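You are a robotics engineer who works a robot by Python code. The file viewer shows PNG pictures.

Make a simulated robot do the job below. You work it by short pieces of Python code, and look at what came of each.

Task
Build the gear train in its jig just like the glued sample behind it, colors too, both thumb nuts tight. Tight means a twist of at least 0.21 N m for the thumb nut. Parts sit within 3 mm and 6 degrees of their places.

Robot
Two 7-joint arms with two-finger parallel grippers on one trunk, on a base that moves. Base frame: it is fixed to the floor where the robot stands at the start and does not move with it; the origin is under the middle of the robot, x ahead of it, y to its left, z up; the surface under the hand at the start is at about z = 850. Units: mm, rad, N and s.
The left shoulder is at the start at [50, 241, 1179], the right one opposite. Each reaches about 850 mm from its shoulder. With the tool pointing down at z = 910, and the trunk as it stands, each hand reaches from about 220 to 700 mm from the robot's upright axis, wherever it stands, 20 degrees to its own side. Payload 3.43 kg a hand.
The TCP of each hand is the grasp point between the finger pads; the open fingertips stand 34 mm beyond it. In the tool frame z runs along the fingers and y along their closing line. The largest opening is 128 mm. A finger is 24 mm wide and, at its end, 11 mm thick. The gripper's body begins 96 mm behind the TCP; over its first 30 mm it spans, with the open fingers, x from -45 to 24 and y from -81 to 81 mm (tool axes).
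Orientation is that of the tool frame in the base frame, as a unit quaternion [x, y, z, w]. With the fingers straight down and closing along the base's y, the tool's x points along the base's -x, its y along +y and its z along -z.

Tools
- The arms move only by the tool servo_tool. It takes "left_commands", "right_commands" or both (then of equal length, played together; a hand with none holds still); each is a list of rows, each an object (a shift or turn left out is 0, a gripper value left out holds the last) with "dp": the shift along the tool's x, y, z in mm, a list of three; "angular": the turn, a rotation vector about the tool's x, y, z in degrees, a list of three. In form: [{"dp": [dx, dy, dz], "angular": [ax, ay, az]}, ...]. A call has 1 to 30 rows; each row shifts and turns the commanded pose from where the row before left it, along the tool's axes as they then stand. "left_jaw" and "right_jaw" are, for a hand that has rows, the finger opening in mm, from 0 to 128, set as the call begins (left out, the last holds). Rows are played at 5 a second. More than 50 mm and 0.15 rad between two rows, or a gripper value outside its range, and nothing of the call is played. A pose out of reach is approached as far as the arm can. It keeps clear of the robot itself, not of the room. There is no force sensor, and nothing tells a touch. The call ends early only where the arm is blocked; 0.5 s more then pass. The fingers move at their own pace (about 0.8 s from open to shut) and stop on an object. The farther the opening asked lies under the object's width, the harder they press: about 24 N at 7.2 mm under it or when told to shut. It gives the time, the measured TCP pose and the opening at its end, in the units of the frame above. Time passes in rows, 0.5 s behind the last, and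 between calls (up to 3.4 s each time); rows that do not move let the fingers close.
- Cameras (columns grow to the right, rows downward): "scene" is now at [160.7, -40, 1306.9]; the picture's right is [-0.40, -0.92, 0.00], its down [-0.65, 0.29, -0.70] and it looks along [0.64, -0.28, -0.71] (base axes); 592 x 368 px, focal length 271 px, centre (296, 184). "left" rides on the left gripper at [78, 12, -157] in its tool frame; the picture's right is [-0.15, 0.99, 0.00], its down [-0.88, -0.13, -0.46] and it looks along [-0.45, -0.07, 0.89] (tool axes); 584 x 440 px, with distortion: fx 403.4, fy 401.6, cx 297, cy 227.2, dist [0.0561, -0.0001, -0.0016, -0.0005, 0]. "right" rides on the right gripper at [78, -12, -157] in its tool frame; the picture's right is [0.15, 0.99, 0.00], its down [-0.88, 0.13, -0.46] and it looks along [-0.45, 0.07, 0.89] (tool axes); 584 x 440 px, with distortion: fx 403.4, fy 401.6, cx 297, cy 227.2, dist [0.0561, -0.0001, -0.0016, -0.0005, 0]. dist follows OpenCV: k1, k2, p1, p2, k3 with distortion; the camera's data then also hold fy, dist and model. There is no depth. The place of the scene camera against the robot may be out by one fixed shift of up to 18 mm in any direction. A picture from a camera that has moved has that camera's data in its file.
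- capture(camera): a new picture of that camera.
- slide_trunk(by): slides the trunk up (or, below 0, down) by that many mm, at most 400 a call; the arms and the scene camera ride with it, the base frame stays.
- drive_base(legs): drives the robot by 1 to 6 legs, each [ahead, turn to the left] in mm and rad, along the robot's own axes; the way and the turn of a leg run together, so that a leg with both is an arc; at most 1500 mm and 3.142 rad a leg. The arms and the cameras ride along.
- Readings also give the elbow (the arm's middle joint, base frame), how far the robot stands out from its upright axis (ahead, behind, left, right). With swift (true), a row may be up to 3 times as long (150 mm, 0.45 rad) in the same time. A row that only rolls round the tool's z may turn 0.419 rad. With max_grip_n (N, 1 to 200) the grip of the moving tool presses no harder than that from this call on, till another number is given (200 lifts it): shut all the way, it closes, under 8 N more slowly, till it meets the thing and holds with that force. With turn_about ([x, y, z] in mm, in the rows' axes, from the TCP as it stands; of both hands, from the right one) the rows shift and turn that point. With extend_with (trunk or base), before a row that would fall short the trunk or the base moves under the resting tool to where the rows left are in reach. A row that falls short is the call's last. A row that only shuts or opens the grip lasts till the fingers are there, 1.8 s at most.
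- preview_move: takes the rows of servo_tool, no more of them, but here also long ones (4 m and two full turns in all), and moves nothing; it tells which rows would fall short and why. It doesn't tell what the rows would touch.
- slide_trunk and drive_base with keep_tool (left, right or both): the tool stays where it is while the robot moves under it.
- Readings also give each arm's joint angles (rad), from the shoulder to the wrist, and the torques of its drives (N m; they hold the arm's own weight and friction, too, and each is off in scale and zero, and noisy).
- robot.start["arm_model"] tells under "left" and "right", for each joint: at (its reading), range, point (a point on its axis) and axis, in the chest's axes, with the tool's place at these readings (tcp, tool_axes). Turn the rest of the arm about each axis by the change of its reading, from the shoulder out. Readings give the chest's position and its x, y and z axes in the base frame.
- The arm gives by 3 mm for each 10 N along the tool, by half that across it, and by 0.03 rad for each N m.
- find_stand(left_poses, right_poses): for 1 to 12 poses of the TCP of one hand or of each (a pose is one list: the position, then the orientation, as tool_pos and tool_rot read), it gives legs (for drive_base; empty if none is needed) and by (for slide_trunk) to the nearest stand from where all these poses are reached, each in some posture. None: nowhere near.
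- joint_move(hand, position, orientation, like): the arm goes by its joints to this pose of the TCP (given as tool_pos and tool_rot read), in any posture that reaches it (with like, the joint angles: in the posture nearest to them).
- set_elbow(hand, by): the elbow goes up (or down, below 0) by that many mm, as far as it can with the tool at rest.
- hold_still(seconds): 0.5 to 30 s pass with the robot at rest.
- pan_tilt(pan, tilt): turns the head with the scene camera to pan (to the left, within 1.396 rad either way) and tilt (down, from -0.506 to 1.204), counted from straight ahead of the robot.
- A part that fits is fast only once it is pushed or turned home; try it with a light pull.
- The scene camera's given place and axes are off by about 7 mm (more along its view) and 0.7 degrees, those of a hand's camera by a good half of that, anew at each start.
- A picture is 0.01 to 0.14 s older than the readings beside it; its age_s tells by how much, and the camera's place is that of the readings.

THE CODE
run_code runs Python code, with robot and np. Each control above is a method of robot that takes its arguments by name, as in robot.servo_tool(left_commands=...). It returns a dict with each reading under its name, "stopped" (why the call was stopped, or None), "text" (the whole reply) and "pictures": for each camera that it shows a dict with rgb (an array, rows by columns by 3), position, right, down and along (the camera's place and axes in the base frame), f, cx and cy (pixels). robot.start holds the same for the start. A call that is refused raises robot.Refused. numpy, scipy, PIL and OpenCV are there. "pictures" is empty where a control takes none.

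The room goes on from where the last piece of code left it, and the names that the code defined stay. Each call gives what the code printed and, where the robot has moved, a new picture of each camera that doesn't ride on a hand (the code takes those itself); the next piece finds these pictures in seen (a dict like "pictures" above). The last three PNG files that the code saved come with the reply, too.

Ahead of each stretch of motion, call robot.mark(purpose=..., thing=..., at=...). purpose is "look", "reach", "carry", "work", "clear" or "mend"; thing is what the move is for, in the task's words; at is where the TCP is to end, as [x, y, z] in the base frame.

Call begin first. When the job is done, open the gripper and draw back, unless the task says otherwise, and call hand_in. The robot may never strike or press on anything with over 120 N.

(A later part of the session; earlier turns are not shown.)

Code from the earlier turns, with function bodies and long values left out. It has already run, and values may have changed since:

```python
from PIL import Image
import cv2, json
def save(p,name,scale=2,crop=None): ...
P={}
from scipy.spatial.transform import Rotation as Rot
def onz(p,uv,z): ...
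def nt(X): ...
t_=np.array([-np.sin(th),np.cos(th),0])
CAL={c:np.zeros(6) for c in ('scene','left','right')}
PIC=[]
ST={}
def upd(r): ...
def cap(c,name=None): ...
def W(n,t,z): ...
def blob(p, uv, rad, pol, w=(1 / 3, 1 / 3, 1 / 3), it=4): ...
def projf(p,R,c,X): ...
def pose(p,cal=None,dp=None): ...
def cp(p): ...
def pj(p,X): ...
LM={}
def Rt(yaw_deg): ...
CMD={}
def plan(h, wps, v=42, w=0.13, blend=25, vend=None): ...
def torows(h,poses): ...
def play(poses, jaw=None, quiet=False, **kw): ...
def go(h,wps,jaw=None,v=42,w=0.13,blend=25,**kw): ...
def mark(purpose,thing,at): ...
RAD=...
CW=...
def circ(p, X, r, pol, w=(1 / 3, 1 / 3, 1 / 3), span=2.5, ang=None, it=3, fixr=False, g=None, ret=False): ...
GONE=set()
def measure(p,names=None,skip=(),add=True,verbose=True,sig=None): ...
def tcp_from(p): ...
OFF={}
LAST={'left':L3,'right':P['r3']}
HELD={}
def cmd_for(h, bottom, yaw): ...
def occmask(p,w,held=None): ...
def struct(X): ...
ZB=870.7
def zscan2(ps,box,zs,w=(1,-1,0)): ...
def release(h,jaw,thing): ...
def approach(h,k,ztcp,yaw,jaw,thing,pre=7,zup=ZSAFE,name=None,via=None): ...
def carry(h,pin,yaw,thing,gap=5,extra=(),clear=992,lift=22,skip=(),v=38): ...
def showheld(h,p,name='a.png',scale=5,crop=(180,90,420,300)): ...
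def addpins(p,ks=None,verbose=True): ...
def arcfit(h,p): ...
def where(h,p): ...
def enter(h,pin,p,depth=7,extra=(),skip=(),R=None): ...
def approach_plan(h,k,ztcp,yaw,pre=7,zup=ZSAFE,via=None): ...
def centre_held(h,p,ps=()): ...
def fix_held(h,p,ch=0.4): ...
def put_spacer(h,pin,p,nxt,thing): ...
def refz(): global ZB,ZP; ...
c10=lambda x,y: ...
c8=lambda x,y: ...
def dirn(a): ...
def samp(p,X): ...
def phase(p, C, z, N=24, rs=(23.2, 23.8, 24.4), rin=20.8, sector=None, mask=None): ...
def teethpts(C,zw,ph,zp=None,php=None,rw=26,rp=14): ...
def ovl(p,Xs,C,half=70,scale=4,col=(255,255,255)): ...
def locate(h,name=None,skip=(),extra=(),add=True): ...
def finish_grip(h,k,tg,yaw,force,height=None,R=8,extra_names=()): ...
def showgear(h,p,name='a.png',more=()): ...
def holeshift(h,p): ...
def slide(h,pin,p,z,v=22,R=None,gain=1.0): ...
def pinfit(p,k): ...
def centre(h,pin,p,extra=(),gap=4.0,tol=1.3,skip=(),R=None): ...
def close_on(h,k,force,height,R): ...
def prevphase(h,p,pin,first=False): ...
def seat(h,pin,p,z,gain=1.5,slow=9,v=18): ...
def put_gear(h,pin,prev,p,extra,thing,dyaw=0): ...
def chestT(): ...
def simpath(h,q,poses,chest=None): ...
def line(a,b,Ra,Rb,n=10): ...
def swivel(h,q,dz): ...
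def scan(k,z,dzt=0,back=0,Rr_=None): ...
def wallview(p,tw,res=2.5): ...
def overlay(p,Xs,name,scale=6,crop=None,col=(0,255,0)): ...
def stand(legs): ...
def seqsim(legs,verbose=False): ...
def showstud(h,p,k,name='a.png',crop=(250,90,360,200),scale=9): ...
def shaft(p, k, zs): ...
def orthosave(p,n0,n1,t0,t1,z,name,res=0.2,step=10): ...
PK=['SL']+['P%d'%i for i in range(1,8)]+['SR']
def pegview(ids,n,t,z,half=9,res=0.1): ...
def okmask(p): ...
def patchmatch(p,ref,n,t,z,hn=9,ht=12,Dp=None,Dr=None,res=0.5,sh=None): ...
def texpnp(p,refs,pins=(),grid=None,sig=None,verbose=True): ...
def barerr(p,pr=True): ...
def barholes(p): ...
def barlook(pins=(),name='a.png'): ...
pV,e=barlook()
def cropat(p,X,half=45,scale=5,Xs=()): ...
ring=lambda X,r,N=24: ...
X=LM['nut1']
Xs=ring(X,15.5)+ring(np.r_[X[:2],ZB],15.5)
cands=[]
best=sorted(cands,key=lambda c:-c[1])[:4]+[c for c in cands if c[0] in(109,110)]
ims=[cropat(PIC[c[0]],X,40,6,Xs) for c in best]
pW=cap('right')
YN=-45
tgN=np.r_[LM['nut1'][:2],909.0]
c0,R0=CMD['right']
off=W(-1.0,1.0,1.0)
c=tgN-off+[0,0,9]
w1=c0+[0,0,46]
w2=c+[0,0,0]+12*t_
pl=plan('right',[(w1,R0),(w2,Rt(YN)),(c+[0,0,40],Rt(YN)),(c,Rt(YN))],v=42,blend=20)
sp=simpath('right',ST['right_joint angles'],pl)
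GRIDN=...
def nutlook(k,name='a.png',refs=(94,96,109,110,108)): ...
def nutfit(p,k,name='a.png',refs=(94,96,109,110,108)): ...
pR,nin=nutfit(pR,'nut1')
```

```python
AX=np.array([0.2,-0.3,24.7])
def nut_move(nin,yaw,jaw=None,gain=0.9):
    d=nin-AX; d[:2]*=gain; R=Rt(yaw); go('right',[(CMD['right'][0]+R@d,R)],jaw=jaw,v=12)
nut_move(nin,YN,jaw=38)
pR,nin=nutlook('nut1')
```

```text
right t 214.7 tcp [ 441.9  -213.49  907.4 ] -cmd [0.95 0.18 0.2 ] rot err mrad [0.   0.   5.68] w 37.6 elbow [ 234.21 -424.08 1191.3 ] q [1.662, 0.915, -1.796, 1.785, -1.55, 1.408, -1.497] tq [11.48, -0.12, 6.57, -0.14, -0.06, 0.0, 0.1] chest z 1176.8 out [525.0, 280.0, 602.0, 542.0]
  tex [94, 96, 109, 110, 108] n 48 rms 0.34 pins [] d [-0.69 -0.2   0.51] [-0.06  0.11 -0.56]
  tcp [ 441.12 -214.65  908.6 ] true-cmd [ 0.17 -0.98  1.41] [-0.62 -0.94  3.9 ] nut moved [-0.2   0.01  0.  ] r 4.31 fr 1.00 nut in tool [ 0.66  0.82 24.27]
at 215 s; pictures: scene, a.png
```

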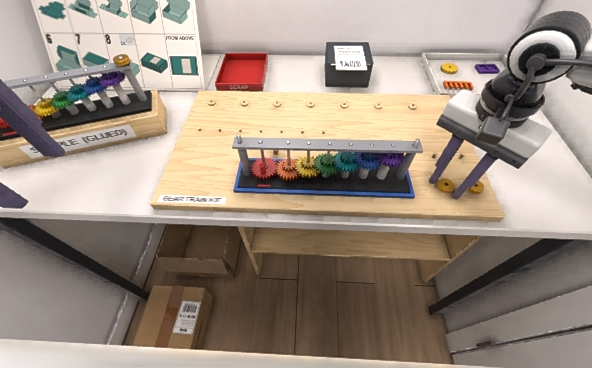

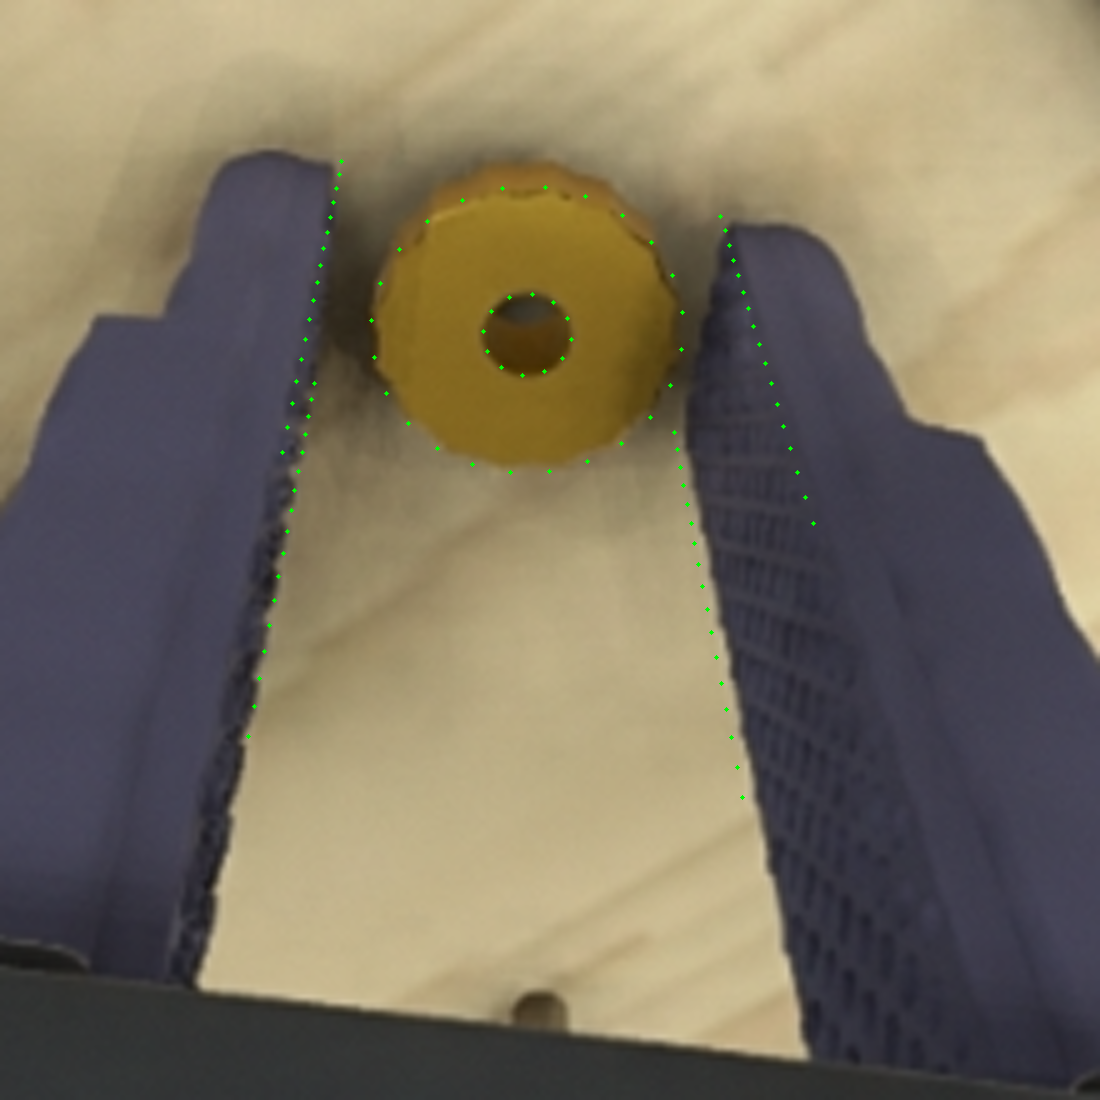

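```python
R=Rt(YN); a=CMD['right'][0]+R@np.array([0.3,0.5,0])
play({'right':[(a,R),(a,R),(a,R)]},{'right':0},max_grip_n=15)
pR,nin=nutlook('nut1')
print(ST['right_width'])
HELD['right']=dict(k='nut1',top=nin.copy(),ax=tcp_from(pR)[1].T@np.array([0,0,-1.]),H=13.2,R=15); GONE.add('nut1')
def nutpath(stud,Y,gap=6,lift=20):
    c0,R0=CMD['right']; c=cmd_for('right',LM[stud]+[0,0,gap],Y); hi=cmd_for('right',LM[stud]+[0,0,gap+14],Y)
    dv=Rot.from_matrix(R0.T@Rt(Y)).as_rotvec(); Rf=lambda f:R0@Rot.from_rotvec(f*dv).as_matrix()
    w2=c0+(hi-c0)*min(0.25,22/np.linalg.norm((hi-c0)[:2])); w2[2]=hi[2]
    return c,plan('right',[(c0+[0,0,lift],R0),(w2,Rf(0.22)),(hi,Rt(Y)),(c,Rt(Y))],v=42,w=0.135,blend=18)
c,pl=nutpath('SL',47)
print([np.round(nt(a)).tolist() for a,b in pl])
sp=simpath('right',ST['right_joint angles'],pl); print(np.round(sp[-1][0],2))
r=robot.preview_move(right_commands=torows('right',pl)); print(r['text'])
```

```text
right t 216.1 tcp [ 441.56 -212.76  907.4 ] -cmd [0.47 0.34 0.2 ] rot err mrad [0.   0.   5.68] w 29.5 elbow [ 234.21 -424.08 1191.3 ] q [1.662, 0.913, -1.796, 1.784, -1.55, 1.408, -1.497] tq [11.48, -0.66, 6.43, -0.5, 0.0, 0.07, -0.01] chest z 1176.8 out [525.0, 280.0, 602.0, 542.0]
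  tex [94, 96, 109, 110, 108] n 57 rms 0.41 pins [] d [-1.19 -1.61 -0.51] [-0.33  0.87 -0.43]
  tcp [ 441.68 -214.07  908.63] true-cmd [ 0.59 -0.96  1.43] [ 0.12 -0.03  4.09] nut moved [-0.31 -0.25  0.  ] r 4.32 fr 1.00 nut in tool [ 0.52 -0.24 24.29]
29.5
[[441.0, -213.0, 927.0], [441.0, -205.0, 966.0], [442.0, -198.0, 1005.0], [442.0, -185.0, 1037.0], [444.0, -149.0, 1040.0], [445.0, -112.0, 1040.0], [446.0, -75.0, 1040.0], [448.0, -38.0, 1040.0], [449.0, -1.0, 1040.0], [451.0, 37.0, 1040.0], [452.0, 74.0, 1040.0], [454.0, 111.0, 1040.0], [455.0, 148.0, 1040.0], [456.0, 171.0, 1037.0], [456.0, 172.0, 1026.0]]
[ 1.77 -0.26 -1.58  0.89 -1.38  1.64 -2.8 ]
every row is in reach
at 216 s; pictures: scene, a.png
```

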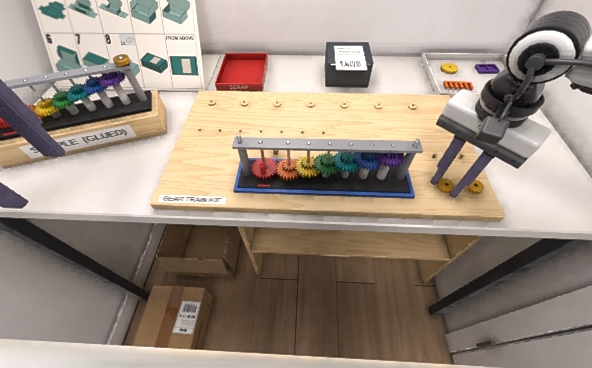

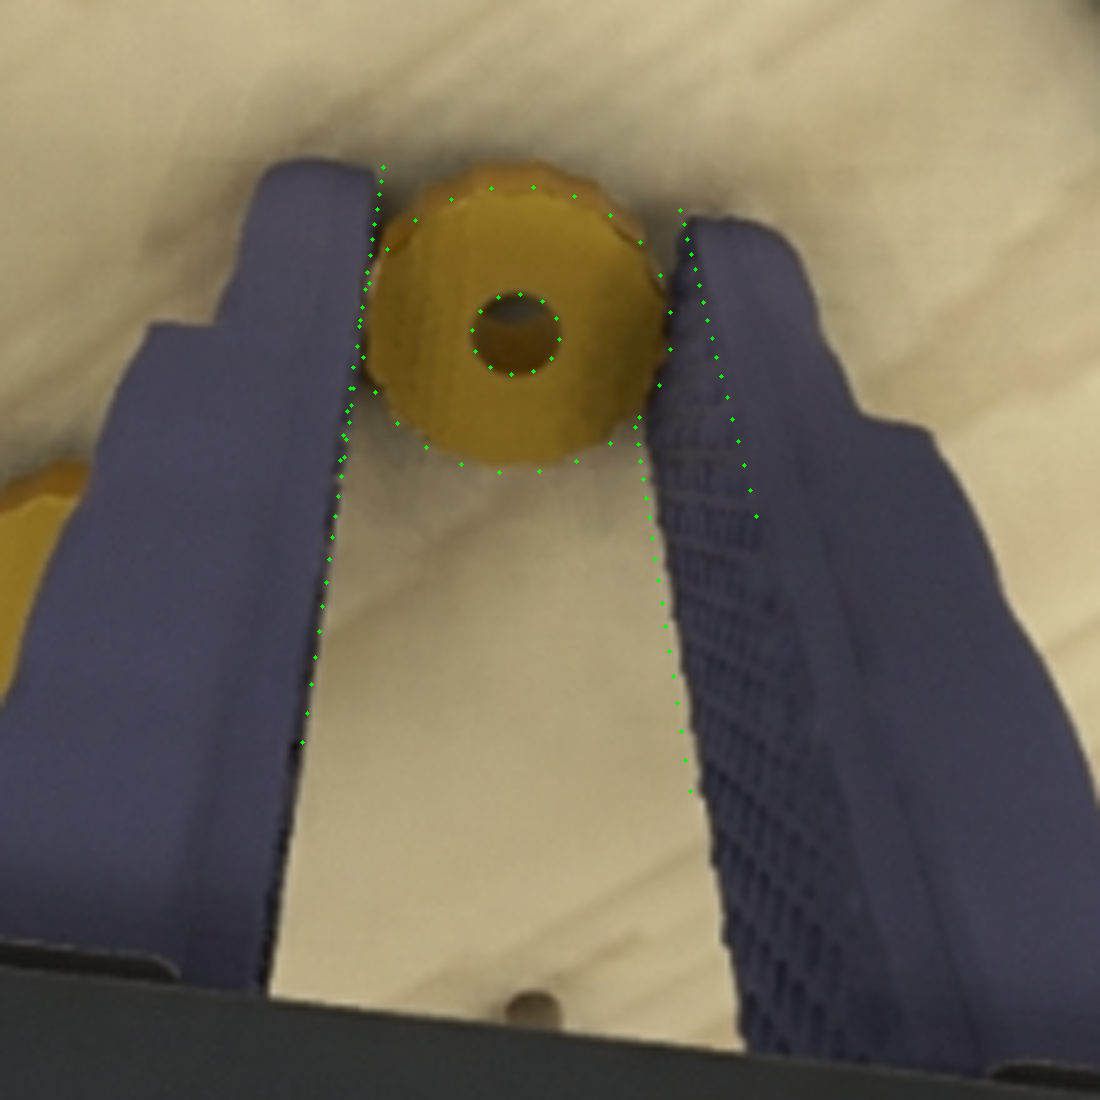

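```python
YS=47
mark('carry','thumb nut',c)
play({'right':pl})
pS=cap('right'); pS['w']=29.5; pS['held']=dict(HELD['right']); pS['d']=0.3*LAST['right']['d']; pose(pS)
top,bot=where('right',pS)
overlay(pS,[LM[k]+[0,0,1.5*(k[0]=='P')] for k in PK]+ring(top,15)+ring(top,4.25,12),'a.png',2)
```

```text
right t 219.6 tcp [ 454.88  171.14 1022.5 ] -cmd [-1.16 -1.04 -3.1 ] rot err mrad [ 1.08 -1.69  5.65] w 29.5 elbow [ 321.91  -94.66 1231.3 ] q [1.751, -0.25, -1.559, 0.916, -1.414, 1.649, -2.796] tq [14.46, 1.56, 4.83, -1.4, -0.06, 0.19, -0.01] chest z 1179.1 out [539.0, 280.0, 602.0, 303.0]
at 220 s; pictures: scene, a.png
```

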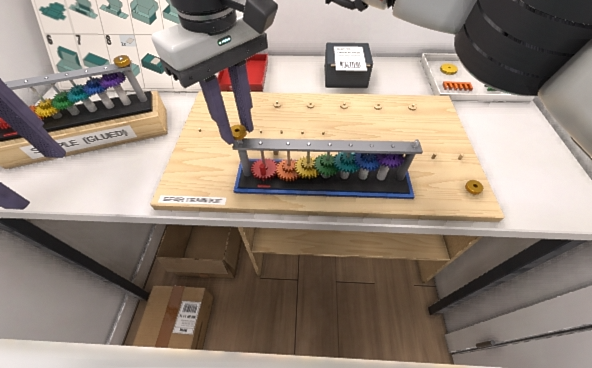

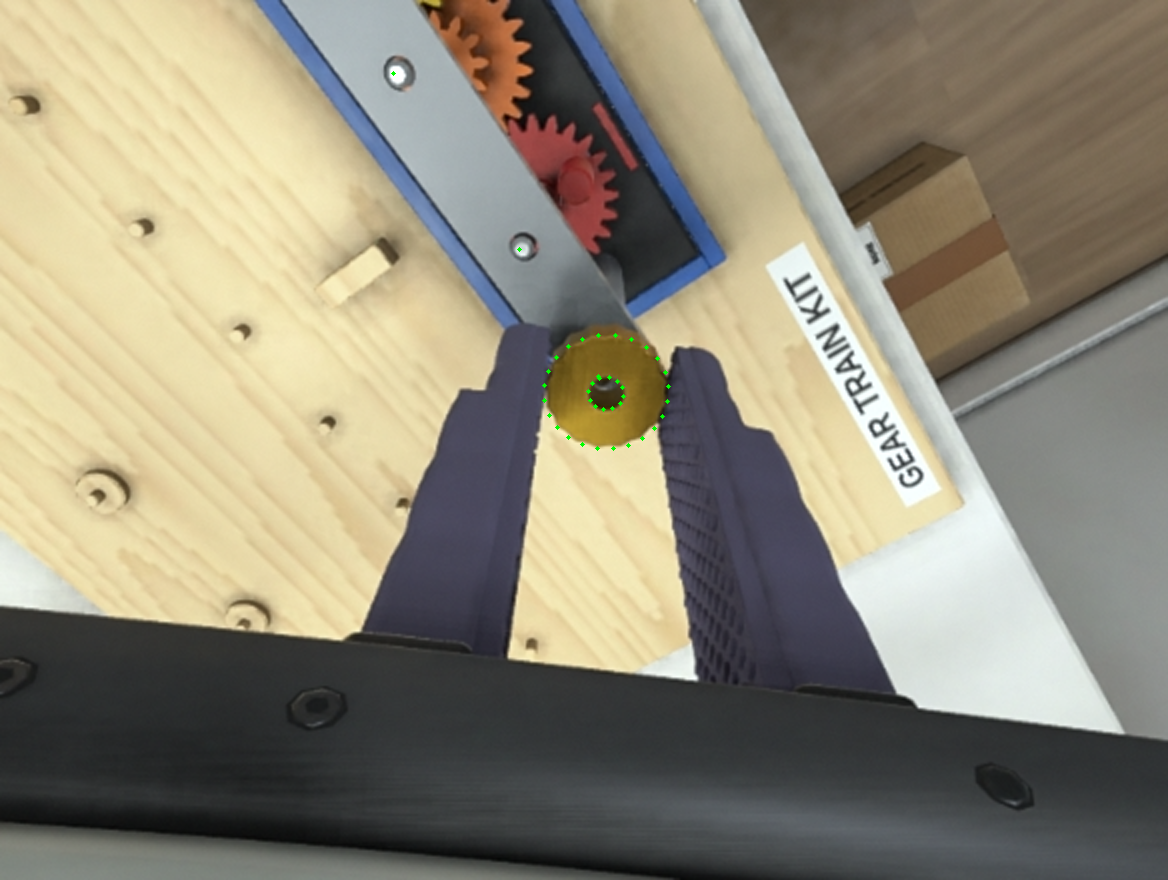

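```python
GRIDL=[(n,t,ZB,9,12) for n in(562,580,604,622,640,660) for t in np.arange(20,300,22)]+[(586.2,t,875,7,7) for t in(18.1,66,114,162,210,258)]+[(398,t,ZB,7,12) for t in np.arange(60,310,22)]+[(n,t,ZB,9,12) for n in np.arange(420,550,18) for t in(218,240,284,306)]
def okmask(p):
    D=occmask(p,p['w'],p.get('held'))
    if p['id']<118:
        R,c=pose(p); m=np.zeros((440,584),np.uint8); t0,t1=max(-150,nt(c)[1]-330),min(190,nt(c)[1]+40)
        if t1>t0:
            X=np.array([W(n,t,z) for n in(512,550) for t in(t0,t1) for z in(871,892)])
            cv2.fillConvexPoly(m,cv2.convexHull(np.round(projf(p,R,c,X)).astype(np.int32)),1); D=np.minimum(D,cv2.distanceTransform(1-m,cv2.DIST_L2,3))
    return D
def tipfit(p,k):
    X=LM[k]+[0,0,1.5]; u=pj(p,X)[0]; R,c=pose(p); rp=1.65*403/((X-c)@R[2])
    u,_,_=blob(p,u,rp,1,(0.2,0.3,0.5)); X0=onz(cp(p),u,X[2])
    X1,r_,rms,pk,fr=circ(p,X0,1.65,1,span=1.0,w=(0.2,0.3,0.5)); return X1-[0,0,1.5],r_,rms,pk,fr
for refs in([111],[113],[114],[55],[61],[111,113,114,55,61]):
    pS['d']=np.zeros(6)
    texpnp(pS,[PIC[i] for i in refs],grid=GRIDL)
    top,bot=where('right',pS); print('    bottom-stud',nt(bot-LM['SL']),[(k,np.round(nt(tipfit(pS,k)[0]-LM[k])[:2],2).tolist(),np.round(tipfit(pS,k)[1:],2).tolist()) for k in('P1','P2')])
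holeshift('right',pS)
overlay(pS,ring(LM['SL'],2.7,12)+ring(top,4.25,12)+ring(bot,4.25,12),'a.png',14,(270,160,340,230))
```

```text
tex [111] n 35 rms 0.95 pins [] d [-0.28 -0.66 -0.58] [-0.17  0.7  -2.56]
    bottom-stud [-2.45 -0.61  1.93] [('P1', [-0.69, 0.1], [1.78, 0.09, 65.44, 1.0]), ('P2', [-0.73, 0.42], [1.88, 0.15, 85.34, 1.0])]
  tex [113] n 35 rms 0.93 pins [] d [-0.79 -0.83  0.55] [-0.31  0.49 -1.24]
    bottom-stud [-2.96 -0.78  3.06] [('P1', [-0.92, 0.09], [1.79, 0.09, 65.44, 1.0]), ('P2', [-0.89, 0.14], [1.89, 0.15, 85.33, 1.0])]
  tex [114] n 25 rms 1.07 pins [] d [-0.35 -0.91 -0.17] [-0.3   1.11 -0.84]
    bottom-stud [-2.54 -0.86  2.34] [('P1', [-0.64, -0.09], [1.79, 0.09, 65.44, 1.0]), ('P2', [-0.59, 0.13], [1.88, 0.15, 85.33, 1.0])]
  tex [55] n 20 rms 0.95 pins [] d [-1.02 -0.84  0.48] [-0.9   0.04  0.14]
    bottom-stud [-3.18 -0.82  2.99] [('P1', [-1.08, 0.04], [1.79, 0.09, 65.44, 1.0]), ('P2', [-0.98, 0.1], [1.89, 0.15, 85.32, 1.0])]
  tex [61] n 15 rms 1.00 pins [] d [-1.25 -0.66  1.05] [-0.36 -0.53 -0.98]
    bottom-stud [-3.38 -0.61  3.56] [('P1', [-1.21, 0.33], [1.8, 0.09, 65.44, 1.0]), ('P2', [-1.17, 0.27], [1.89, 0.15, 85.32, 1.0])]
  tex [111, 113, 114, 55, 61] n 130 rms 0.66 pins [] d [-0.57 -0.67 -0.06] [-1.09  0.34 -1.34]
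    bottom-stud [-2.74 -0.65  2.45] [('P1', [-0.81, 0.13], [1.79, 0.09, 65.44, 1.0]), ('P2', [-0.78, 0.31], [1.88, 0.15, 85.33, 1.0])]
  hole shift [-0.02  0.01  0.  ] r 4.29 fr 1.00
at 220 s; pictures: a.png
```

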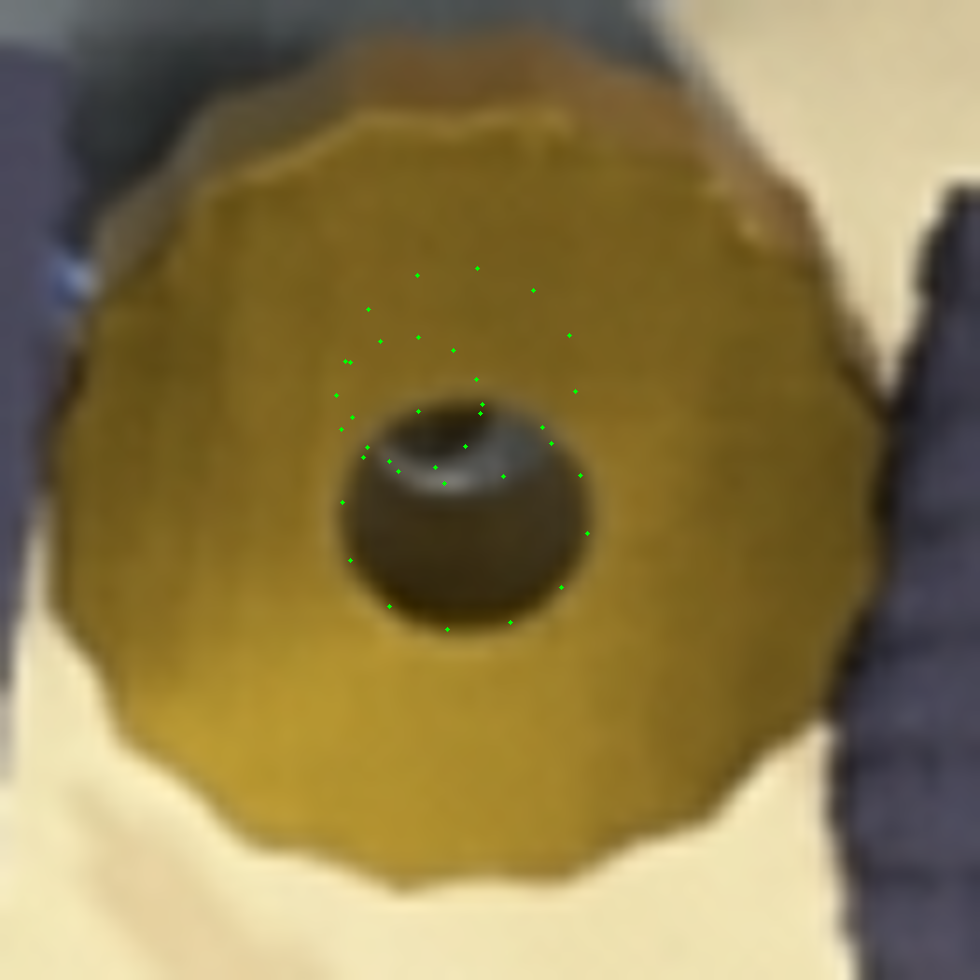

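```python
for k,dn in(('SL',-0.8),('P1',-0.75),('P2',-0.65)): LM[k]=LM[k]+W(dn,0.1,0)
REFL=[PIC[i] for i in(111,113,114,55)]
def studfit(p,stud,pins,refs,grid,name='a.png',scale=14,crop=(270,160,340,230)):
    texpnp(p,refs,grid=grid,verbose=False); LAST['right']=p; pos,R=tcp_from(p); OFF['right']=(pos-CMD['right'][0],R@CMD['right'][1].T)
    e=[]
    for k in pins:
        u=pj(p,LM[k])[0]
        if 8<u[0]<576 and 8<u[1]<432 and occmask(p,p['w'],p['held'])[int(u[1]),int(u[0])]>5:
            X,r_,rms,pk,fr=tipfit(p,k)
            if fr>0.85 and abs(r_-1.75)<0.35 and np.linalg.norm(X-LM[k])<2.5: e.append(X-LM[k]); print('   ',k,nt(X-LM[k])[:2],'r %.2f'%r_)
    S=LM[stud]+(np.mean(e,0) if e else 0)
    print('  tcp',nt(pos),'true-cmd',nt(OFF['right'][0]),1000*nt(Rot.from_matrix(OFF['right'][1]).as_rotvec()))
    if 'right' in HELD:
        top,bot=where('right',p); s,fr=holeshift('right',p); d=bot-S; print('  bottom-stud',nt(d))
        overlay(p,ring(S,2.7,12)+ring(top,4.25,12)+ring(bot,4.25,12)+ring(top,15,32),name,scale,crop); return d
    return S
def studlook(stud,pins,refs,grid,**kw):
    p=cap('right'); p['w']=ST['right_width']; p['held']=dict(HELD['right']) if 'right' in HELD else None; p['d']=0.6*LAST['right']['d']; pose(p)
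    return p,studfit(p,stud,pins,refs,grid,**kw)
d=studfit(pS,'SL',('P1','P2'),REFL,GRIDL)
go('right',[(CMD['right'][0]-np.r_[0.85*d[:2],0],Rt(YS))])
pS2,d=studlook('SL',('P1','P2'),REFL+[pS],GRIDL)
```

```text
P1 [-0.1  -0.01] r 1.79
    P2 [-0.18  0.19] r 1.88
  tcp [ 453.79  170.55 1023.44] true-cmd [-2.25 -1.63 -2.15] [-0.27 -2.28  5.17]
  hole shift [-0.02  0.01  0.  ] r 4.29 fr 1.00
  bottom-stud [-1.82 -0.87  2.42]
right t 220.0 tcp [ 455.7  171.2 1024.3] -cmd [-1.89 -1.73 -1.3 ] rot err mrad [ 1.08 -1.69  5.65] w 29.5 elbow [ 321.43  -95.45 1233.7 ] q [1.751, -0.255, -1.559, 0.901, -1.414, 1.651, -2.806] tq [14.27, 1.18, 4.97, -0.5, -0.11, -0.02, 0.0] chest z 1179.1 out [541.0, 280.0, 602.0, 303.0]
    P1 [-0.04 -0.05] r 1.83
    P2 [-0.13  0.1 ] r 1.87
  tcp [ 455.64  171.01 1024.25] true-cmd [-1.95 -1.92 -1.34] [-1.22 -1.4   6.07]
  hole shift [ 0.02 -0.    0.  ] r 4.32 fr 1.00
  bottom-stud [-0.05 -0.38  3.23]
at 220 s; pictures: scene, a.png
```

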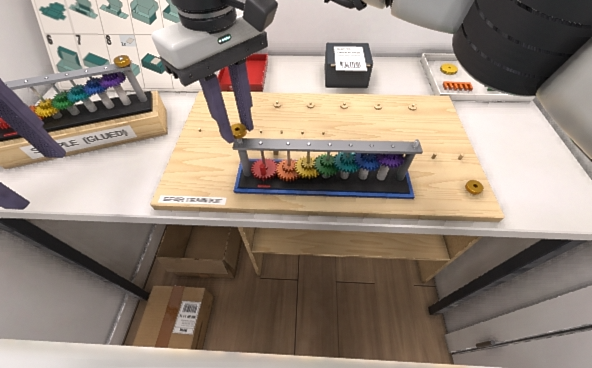

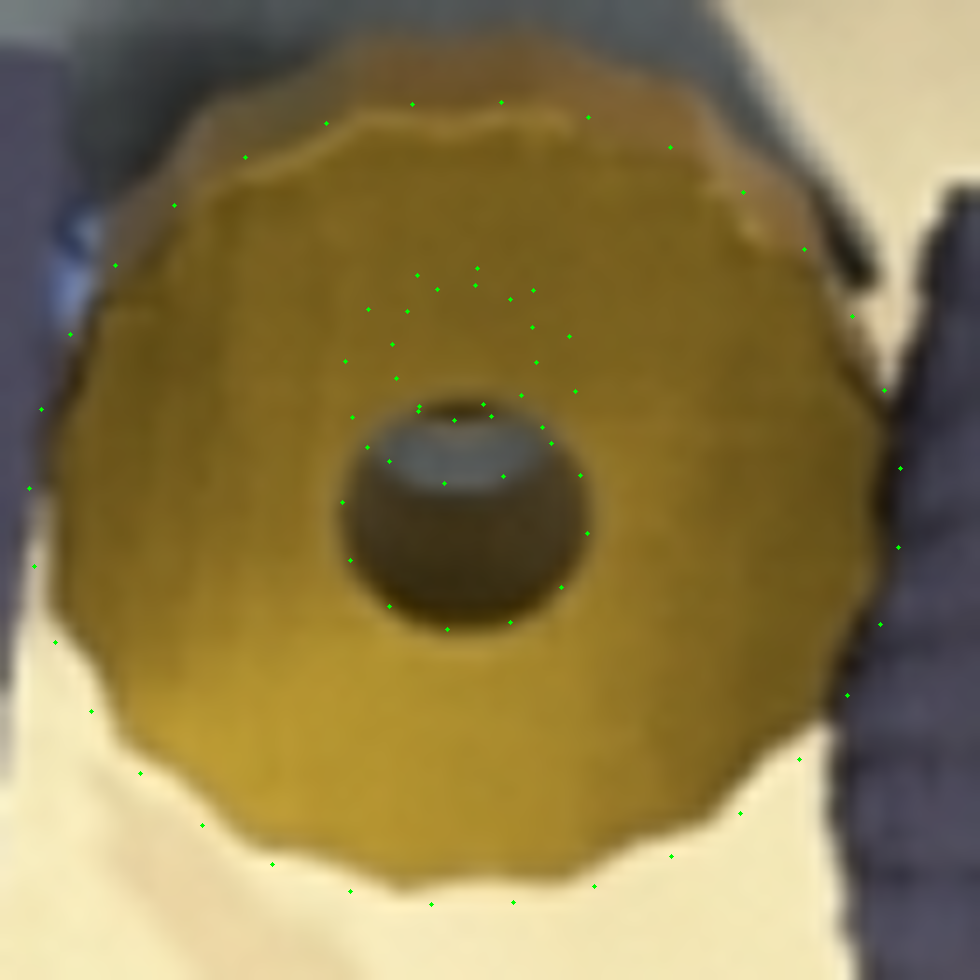

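```python
c0=CMD['right'][0]; e_=c0+np.r_[-0.7*d[:2],-d[2]-4.0]
play({'right':[(c0+(e_-c0)*f,Rt(YS)) for f in(0.35,0.65,0.85,1)]})
pS3,d=studlook('SL',('P1','P2'),REFL+[pS],GRIDL)
```

```text
right t 221.1 tcp [ 455.58  172.53 1019.1 ] -cmd [-2.04 -0.67  0.73] rot err mrad [-0.61 -2.76  5.14] w 29.5 elbow [ 321.22  -93.51 1230.1 ] q [1.744, -0.255, -1.564, 0.906, -1.419, 1.642, -2.8] tq [12.13, 1.18, 4.58, -0.66, 0.28, -0.09, -0.01] chest z 1179.2 out [540.0, 280.0, 602.0, 303.0]
    P1 [-0.05 -0.03] r 1.83
    P2 [-0.06  0.11] r 1.93
  tcp [ 455.2   171.88 1019.72] true-cmd [-2.42 -1.31  1.35] [-1.89 -4.28  4.44]
  hole shift [-0.02 -0.    0.  ] r 4.29 fr 1.00
  bottom-stud [-0.42  0.45 -1.31]
at 221 s; pictures: scene, a.png
```

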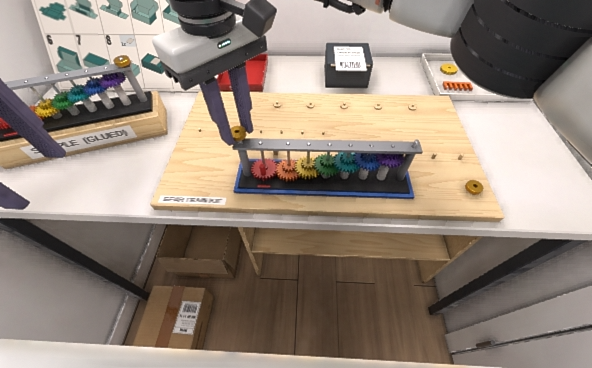

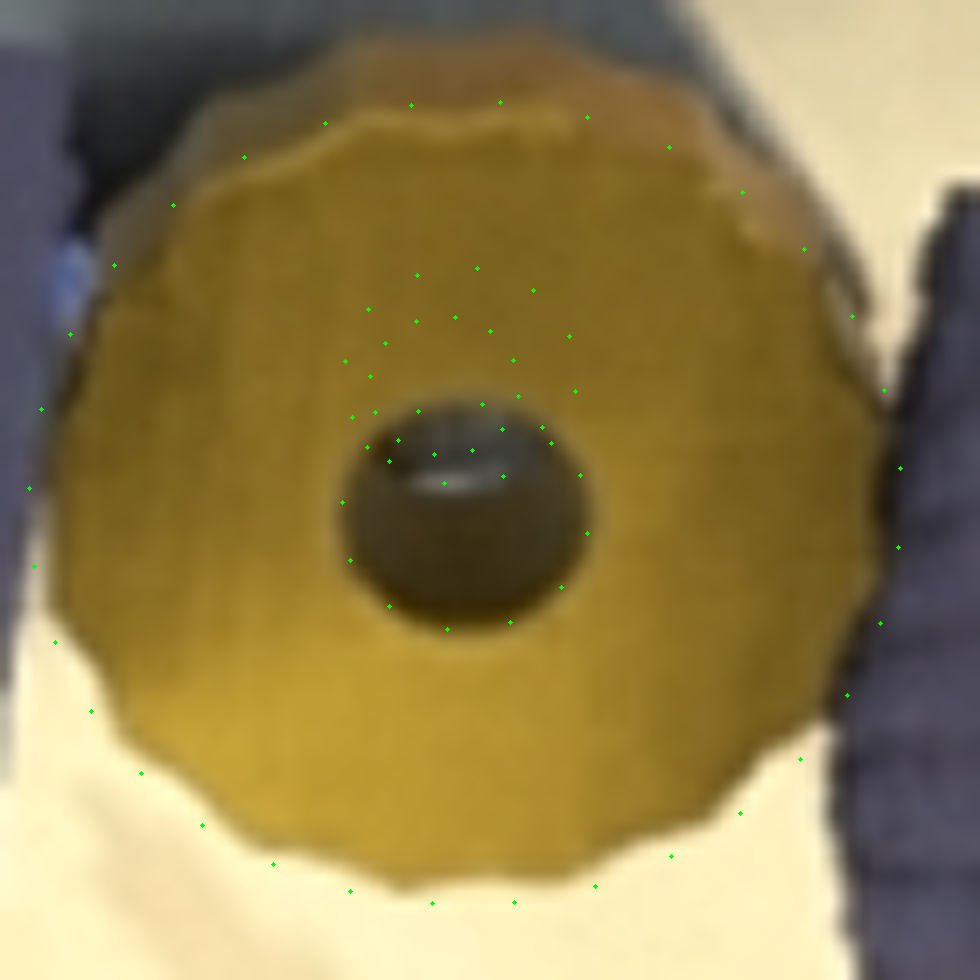

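```python
for row in ({'dp':[0,0,0.1],'angular':[0,0,23]},{'dp':[0.1,0.1,0.3],'angular':[0,0,23]},{'angular':[0,0,23]}):
    try: print(robot.preview_move(right_commands=[row]*14)['text'])
    except Exception as ex: print('refused',ex)
print(ST["right joints allow a turn about the tool's z of"])
# which sign of roll about tool z is clockwise from above?
print(1000*nt(Rot.from_matrix((Rt(YS)@Rot.from_euler('z',0.01).as_matrix())@Rt(YS).T).as_rotvec()))
```

```text
every row is in reach
every row is in reach
every row is in reach
[5.585, -0.175]
[  0.   0. -10.]
at 221 s; pictures: scene
```

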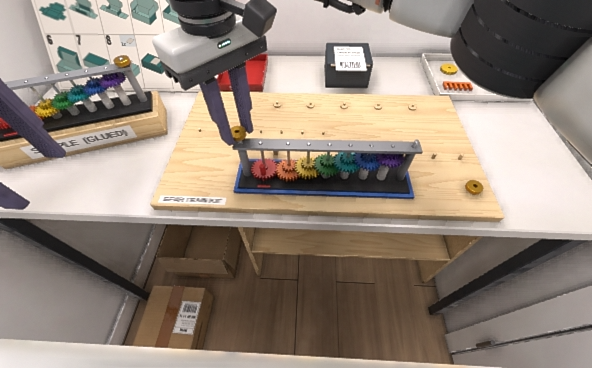

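```python
def roll(deg,d=(0,0,0),jaw=None,step=23.0,pre=0,**kw):
    # deg>0: clockwise from above; d: shift (base frame) spread over the rows
    global YAW
    N=int(np.ceil(abs(deg)/step+1.0)) if abs(deg)>step else (2 if abs(deg)>6 else 1); sp=np.ones(N)
    if N>=3: sp[0]=0.55; sp[-1]=0.45
    f=np.cumsum(sp)/sp.sum(); c0,R0=CMD['right']
    ps=[(c0.copy(),R0)]*pre+[(c0+np.array(d,float)*x,Rt(YAW-deg*x)) for x in f]
    r=play({'right':ps},{'right':jaw},**kw); YAW-=deg; return r
YAW=YS
mark('work','thumb nut',CMD['right'][0])
try:
    roll(180,W(0.3,-0.35,-0.5))
except robot.Refused as ex: print('refused',ex)
pS4,d=studlook('SL',('P1','P2'),REFL+[pS],GRIDL)
save(pS4,'b.png',2)
```

```text
right t 223.2 tcp [ 456.62  171.6  1017.2 ] -cmd [-1.3  -1.24 -0.67] rot err mrad [-7.21  0.15  3.21] w 29.5 elbow [ 313.15  -90.67 1250.7 ] q [1.831, -0.267, -1.719, 0.899, -1.246, 1.567, 0.325] tq [14.23, 0.56, 5.78, -1.34, 0.83, -0.08, 0.02] chest z 1178.2 out [541.0, 280.0, 602.0, 303.0]
  tcp [ 455.4   170.58 1018.53] true-cmd [-2.53 -2.27  0.66] [-6.26 -1.94  1.73]
  hole shift [-0.02  0.04  0.  ] r 4.28 fr 1.00
  bottom-stud [-0.02  0.11 -2.5 ]
at 223 s; pictures: scene, a.png, b.png
```

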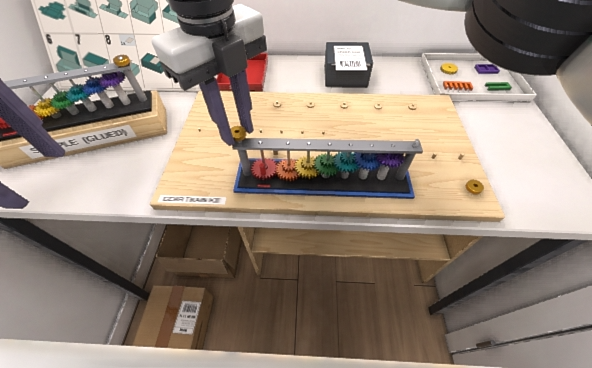

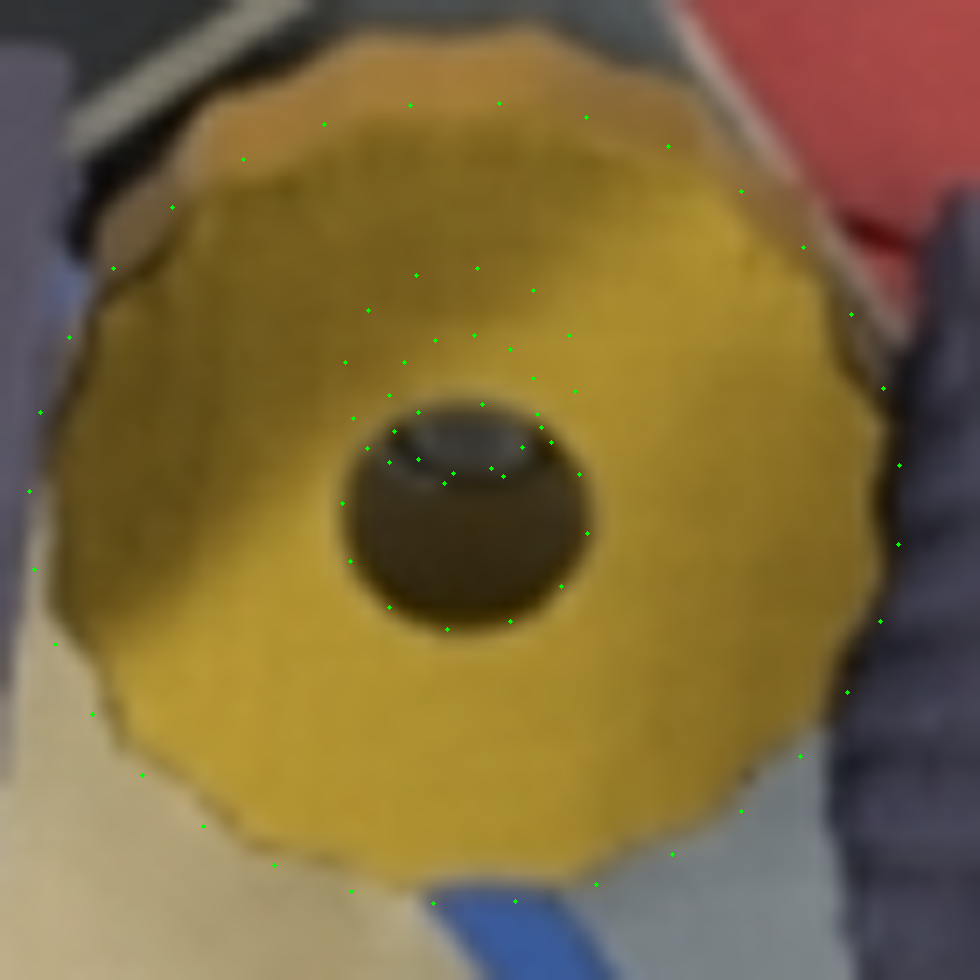

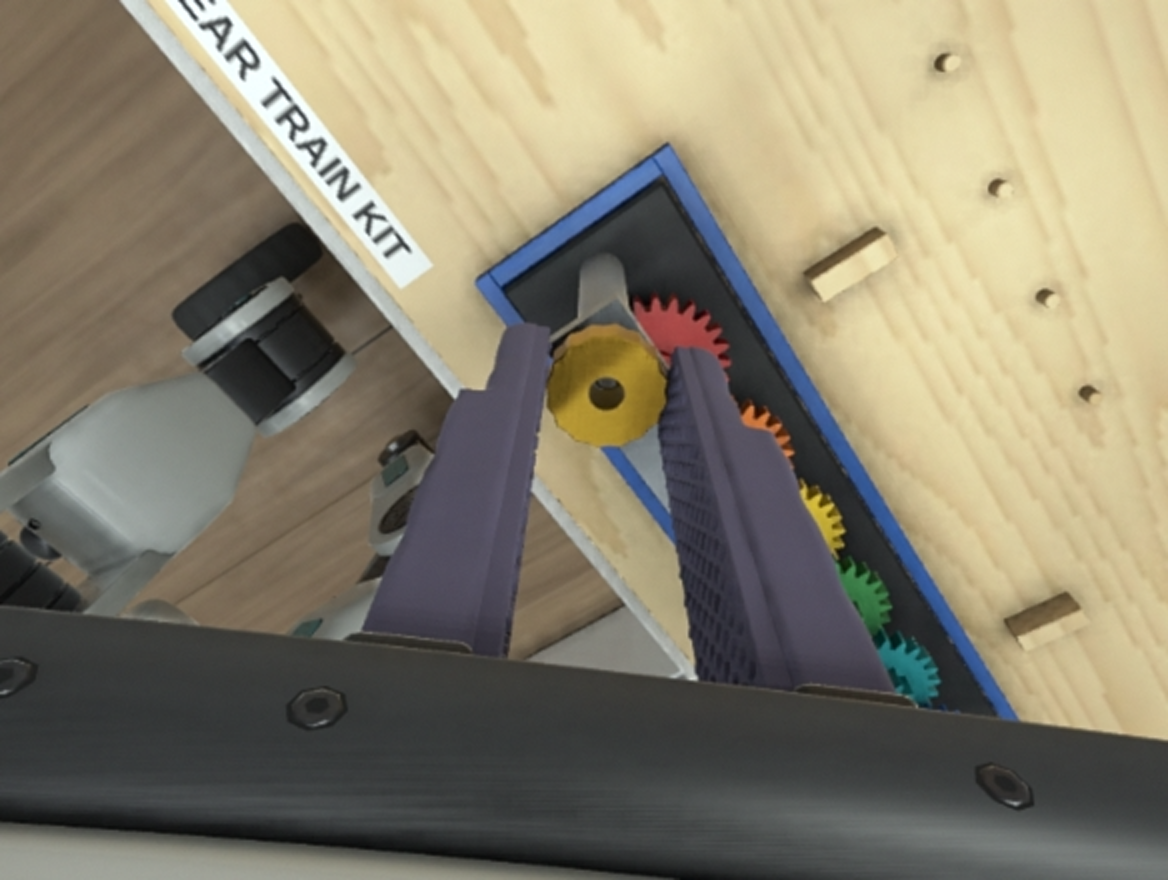

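```python
print(ST["right joints allow a turn about the tool's z of"])
roll(146,W(-0.1,-0.6,-1.8))
pS5,d=studlook('SL',('P1','P2'),REFL+[pS],GRIDL)
save(pS5,'b.png',2); print(ST["right joints allow a turn about the tool's z of"])
```

```text
[2.443, -3.316]
right t 225.2 tcp [ 455.61  172.43 1014.9 ] -cmd [-2.21  0.19 -1.17] rot err mrad [ 1.52 -1.3  10.43] w 29.5 elbow [ 302.67  -87.56 1281.2 ] q [1.944, -0.283, -1.932, 0.916, -0.998, 1.443, 2.817] tq [13.28, 4.2, 4.39, -3.53, -0.22, 0.54, -0.04] chest z 1178.3 out [544.0, 280.0, 602.0, 304.0]
    P1 [ 0.1  -0.31] r 1.78
  tcp [ 455.05  170.66 1016.51] true-cmd [-2.78 -1.58  0.44] [ 2.86 -0.31  6.96]
  hole shift [-0.03  0.    0.  ] r 4.29 fr 1.00
  bottom-stud [-0.54 -0.25 -4.52]
[0.0, -5.76]
at 225 s; pictures: scene, a.png, b.png
```

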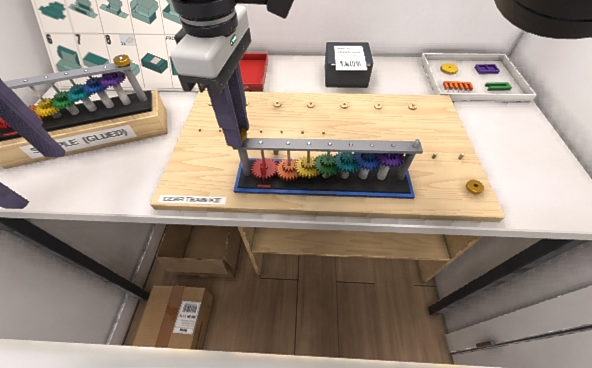

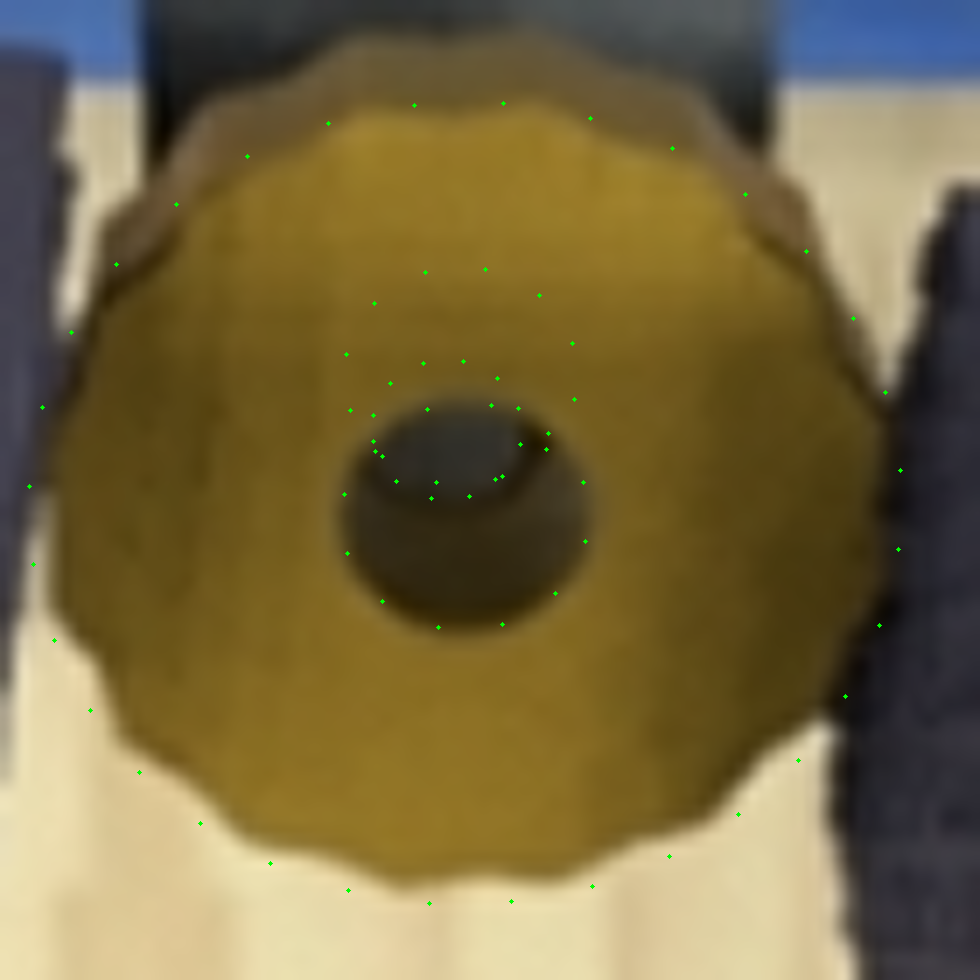

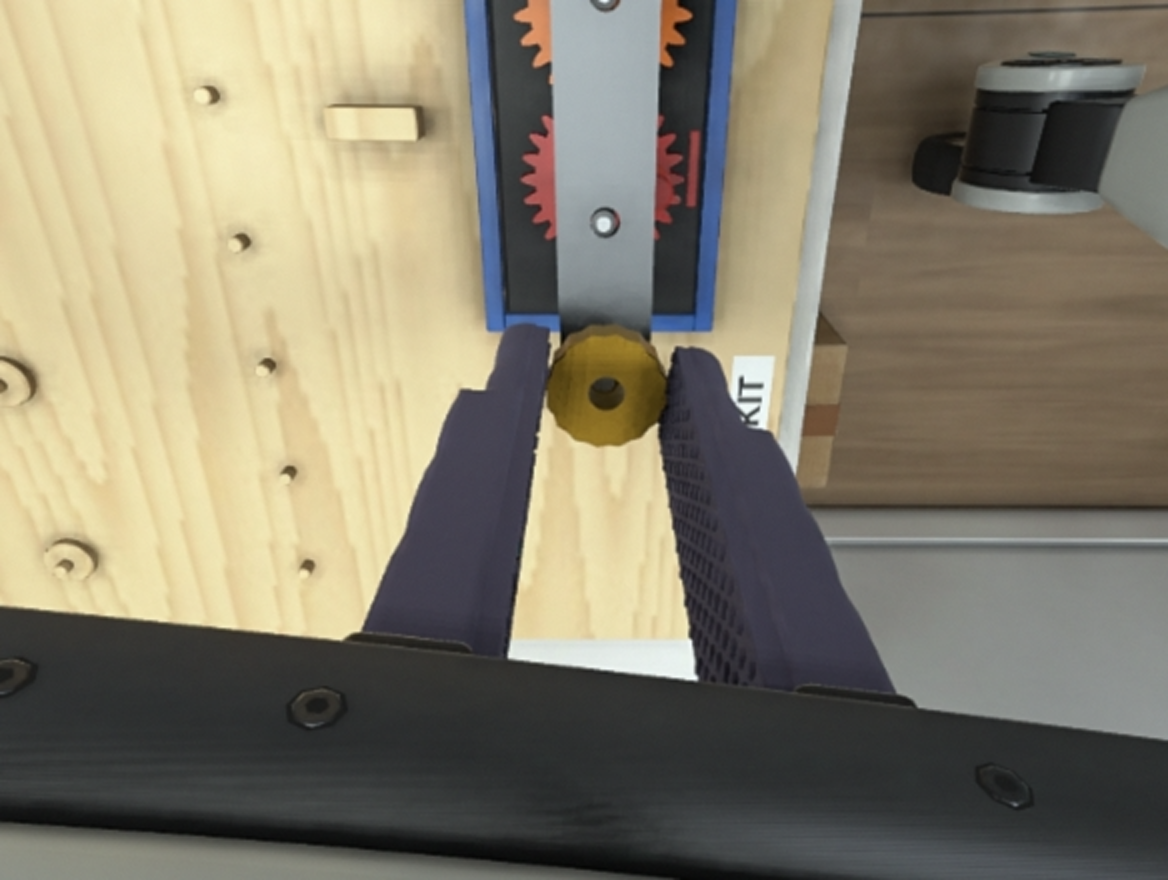

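```python
def nutheight(p,S,z0,name='a.png'):
    # the nut's top on the stud's axis: find the height that fits its bore
    X=np.r_[S[:2],z0]; R,c=pose(p)
    u,_,_=blob(p,pj(p,X)[0],4.25*403/((X-c)@R[2]),-1,CW.get('nut1',(1/3,1/3,1/3))); X1=onz(cp(p),u,z0)
    X1,r_,rms,pk,fr=circ(p,X1,4.28,-1,CW.get('nut1',(1/3,1/3,1/3))); v=X1-c; s=((S-c)[:2]@v[:2])/(v[:2]@v[:2]); Xn=c+s*v
    pos,Rt_=tcp_from(p); print('  nut top z %.1f (bottom-stud %.1f) side %.2f r %.2f fr %.2f; in tool'%(Xn[2],Xn[2]-13.2-S[2],np.linalg.norm((Xn-S)[:2]),r_,fr),Rt_.T@(Xn-pos))
    overlay(p,ring(S,2.7,12)+ring(Xn,4.25,12)+ring(Xn,15,32),name,10,(255,145,355,245)); return Xn,Rt_.T@(Xn-pos)
HN=HELD.pop('right')
roll(-322,W(0.3,-0.3,0),jaw=40,pre=1)
pS6,S=studlook('SL',('P1','P2'),REFL+[pS],GRIDL)
Xn,nin=nutheight(pS6,S,LM['SL'][2]-4.5+13.2)
```

```text
right t 229.2 tcp [ 455.45  171.64 1014.9 ] -cmd [-2.67 -0.3  -1.17] rot err mrad [-0.31  4.46  7.52] w 40.5 elbow [ 321.55  -95.51 1228.  ] q [1.737, -0.253, -1.56, 0.908, -1.421, 1.646, -2.731] tq [13.02, 1.0, 5.34, -1.42, -0.06, 0.1, 0.01] chest z 1178.3 out [539.0, 280.0, 602.0, 303.0]
    P1 [-0.04 -0.09] r 1.82
    P2 [-0.11  0.12] r 1.91
  tcp [ 454.58  171.11 1016.02] true-cmd [-3.55 -0.83 -0.05] [-0.41  4.29  5.7 ]
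  nut top z 986.6 (bottom-stud -10.1) side 0.22 r 4.16 fr 1.00; in tool [-0.65 -1.22 29.41]
at 229 s; pictures: scene, a.png
```

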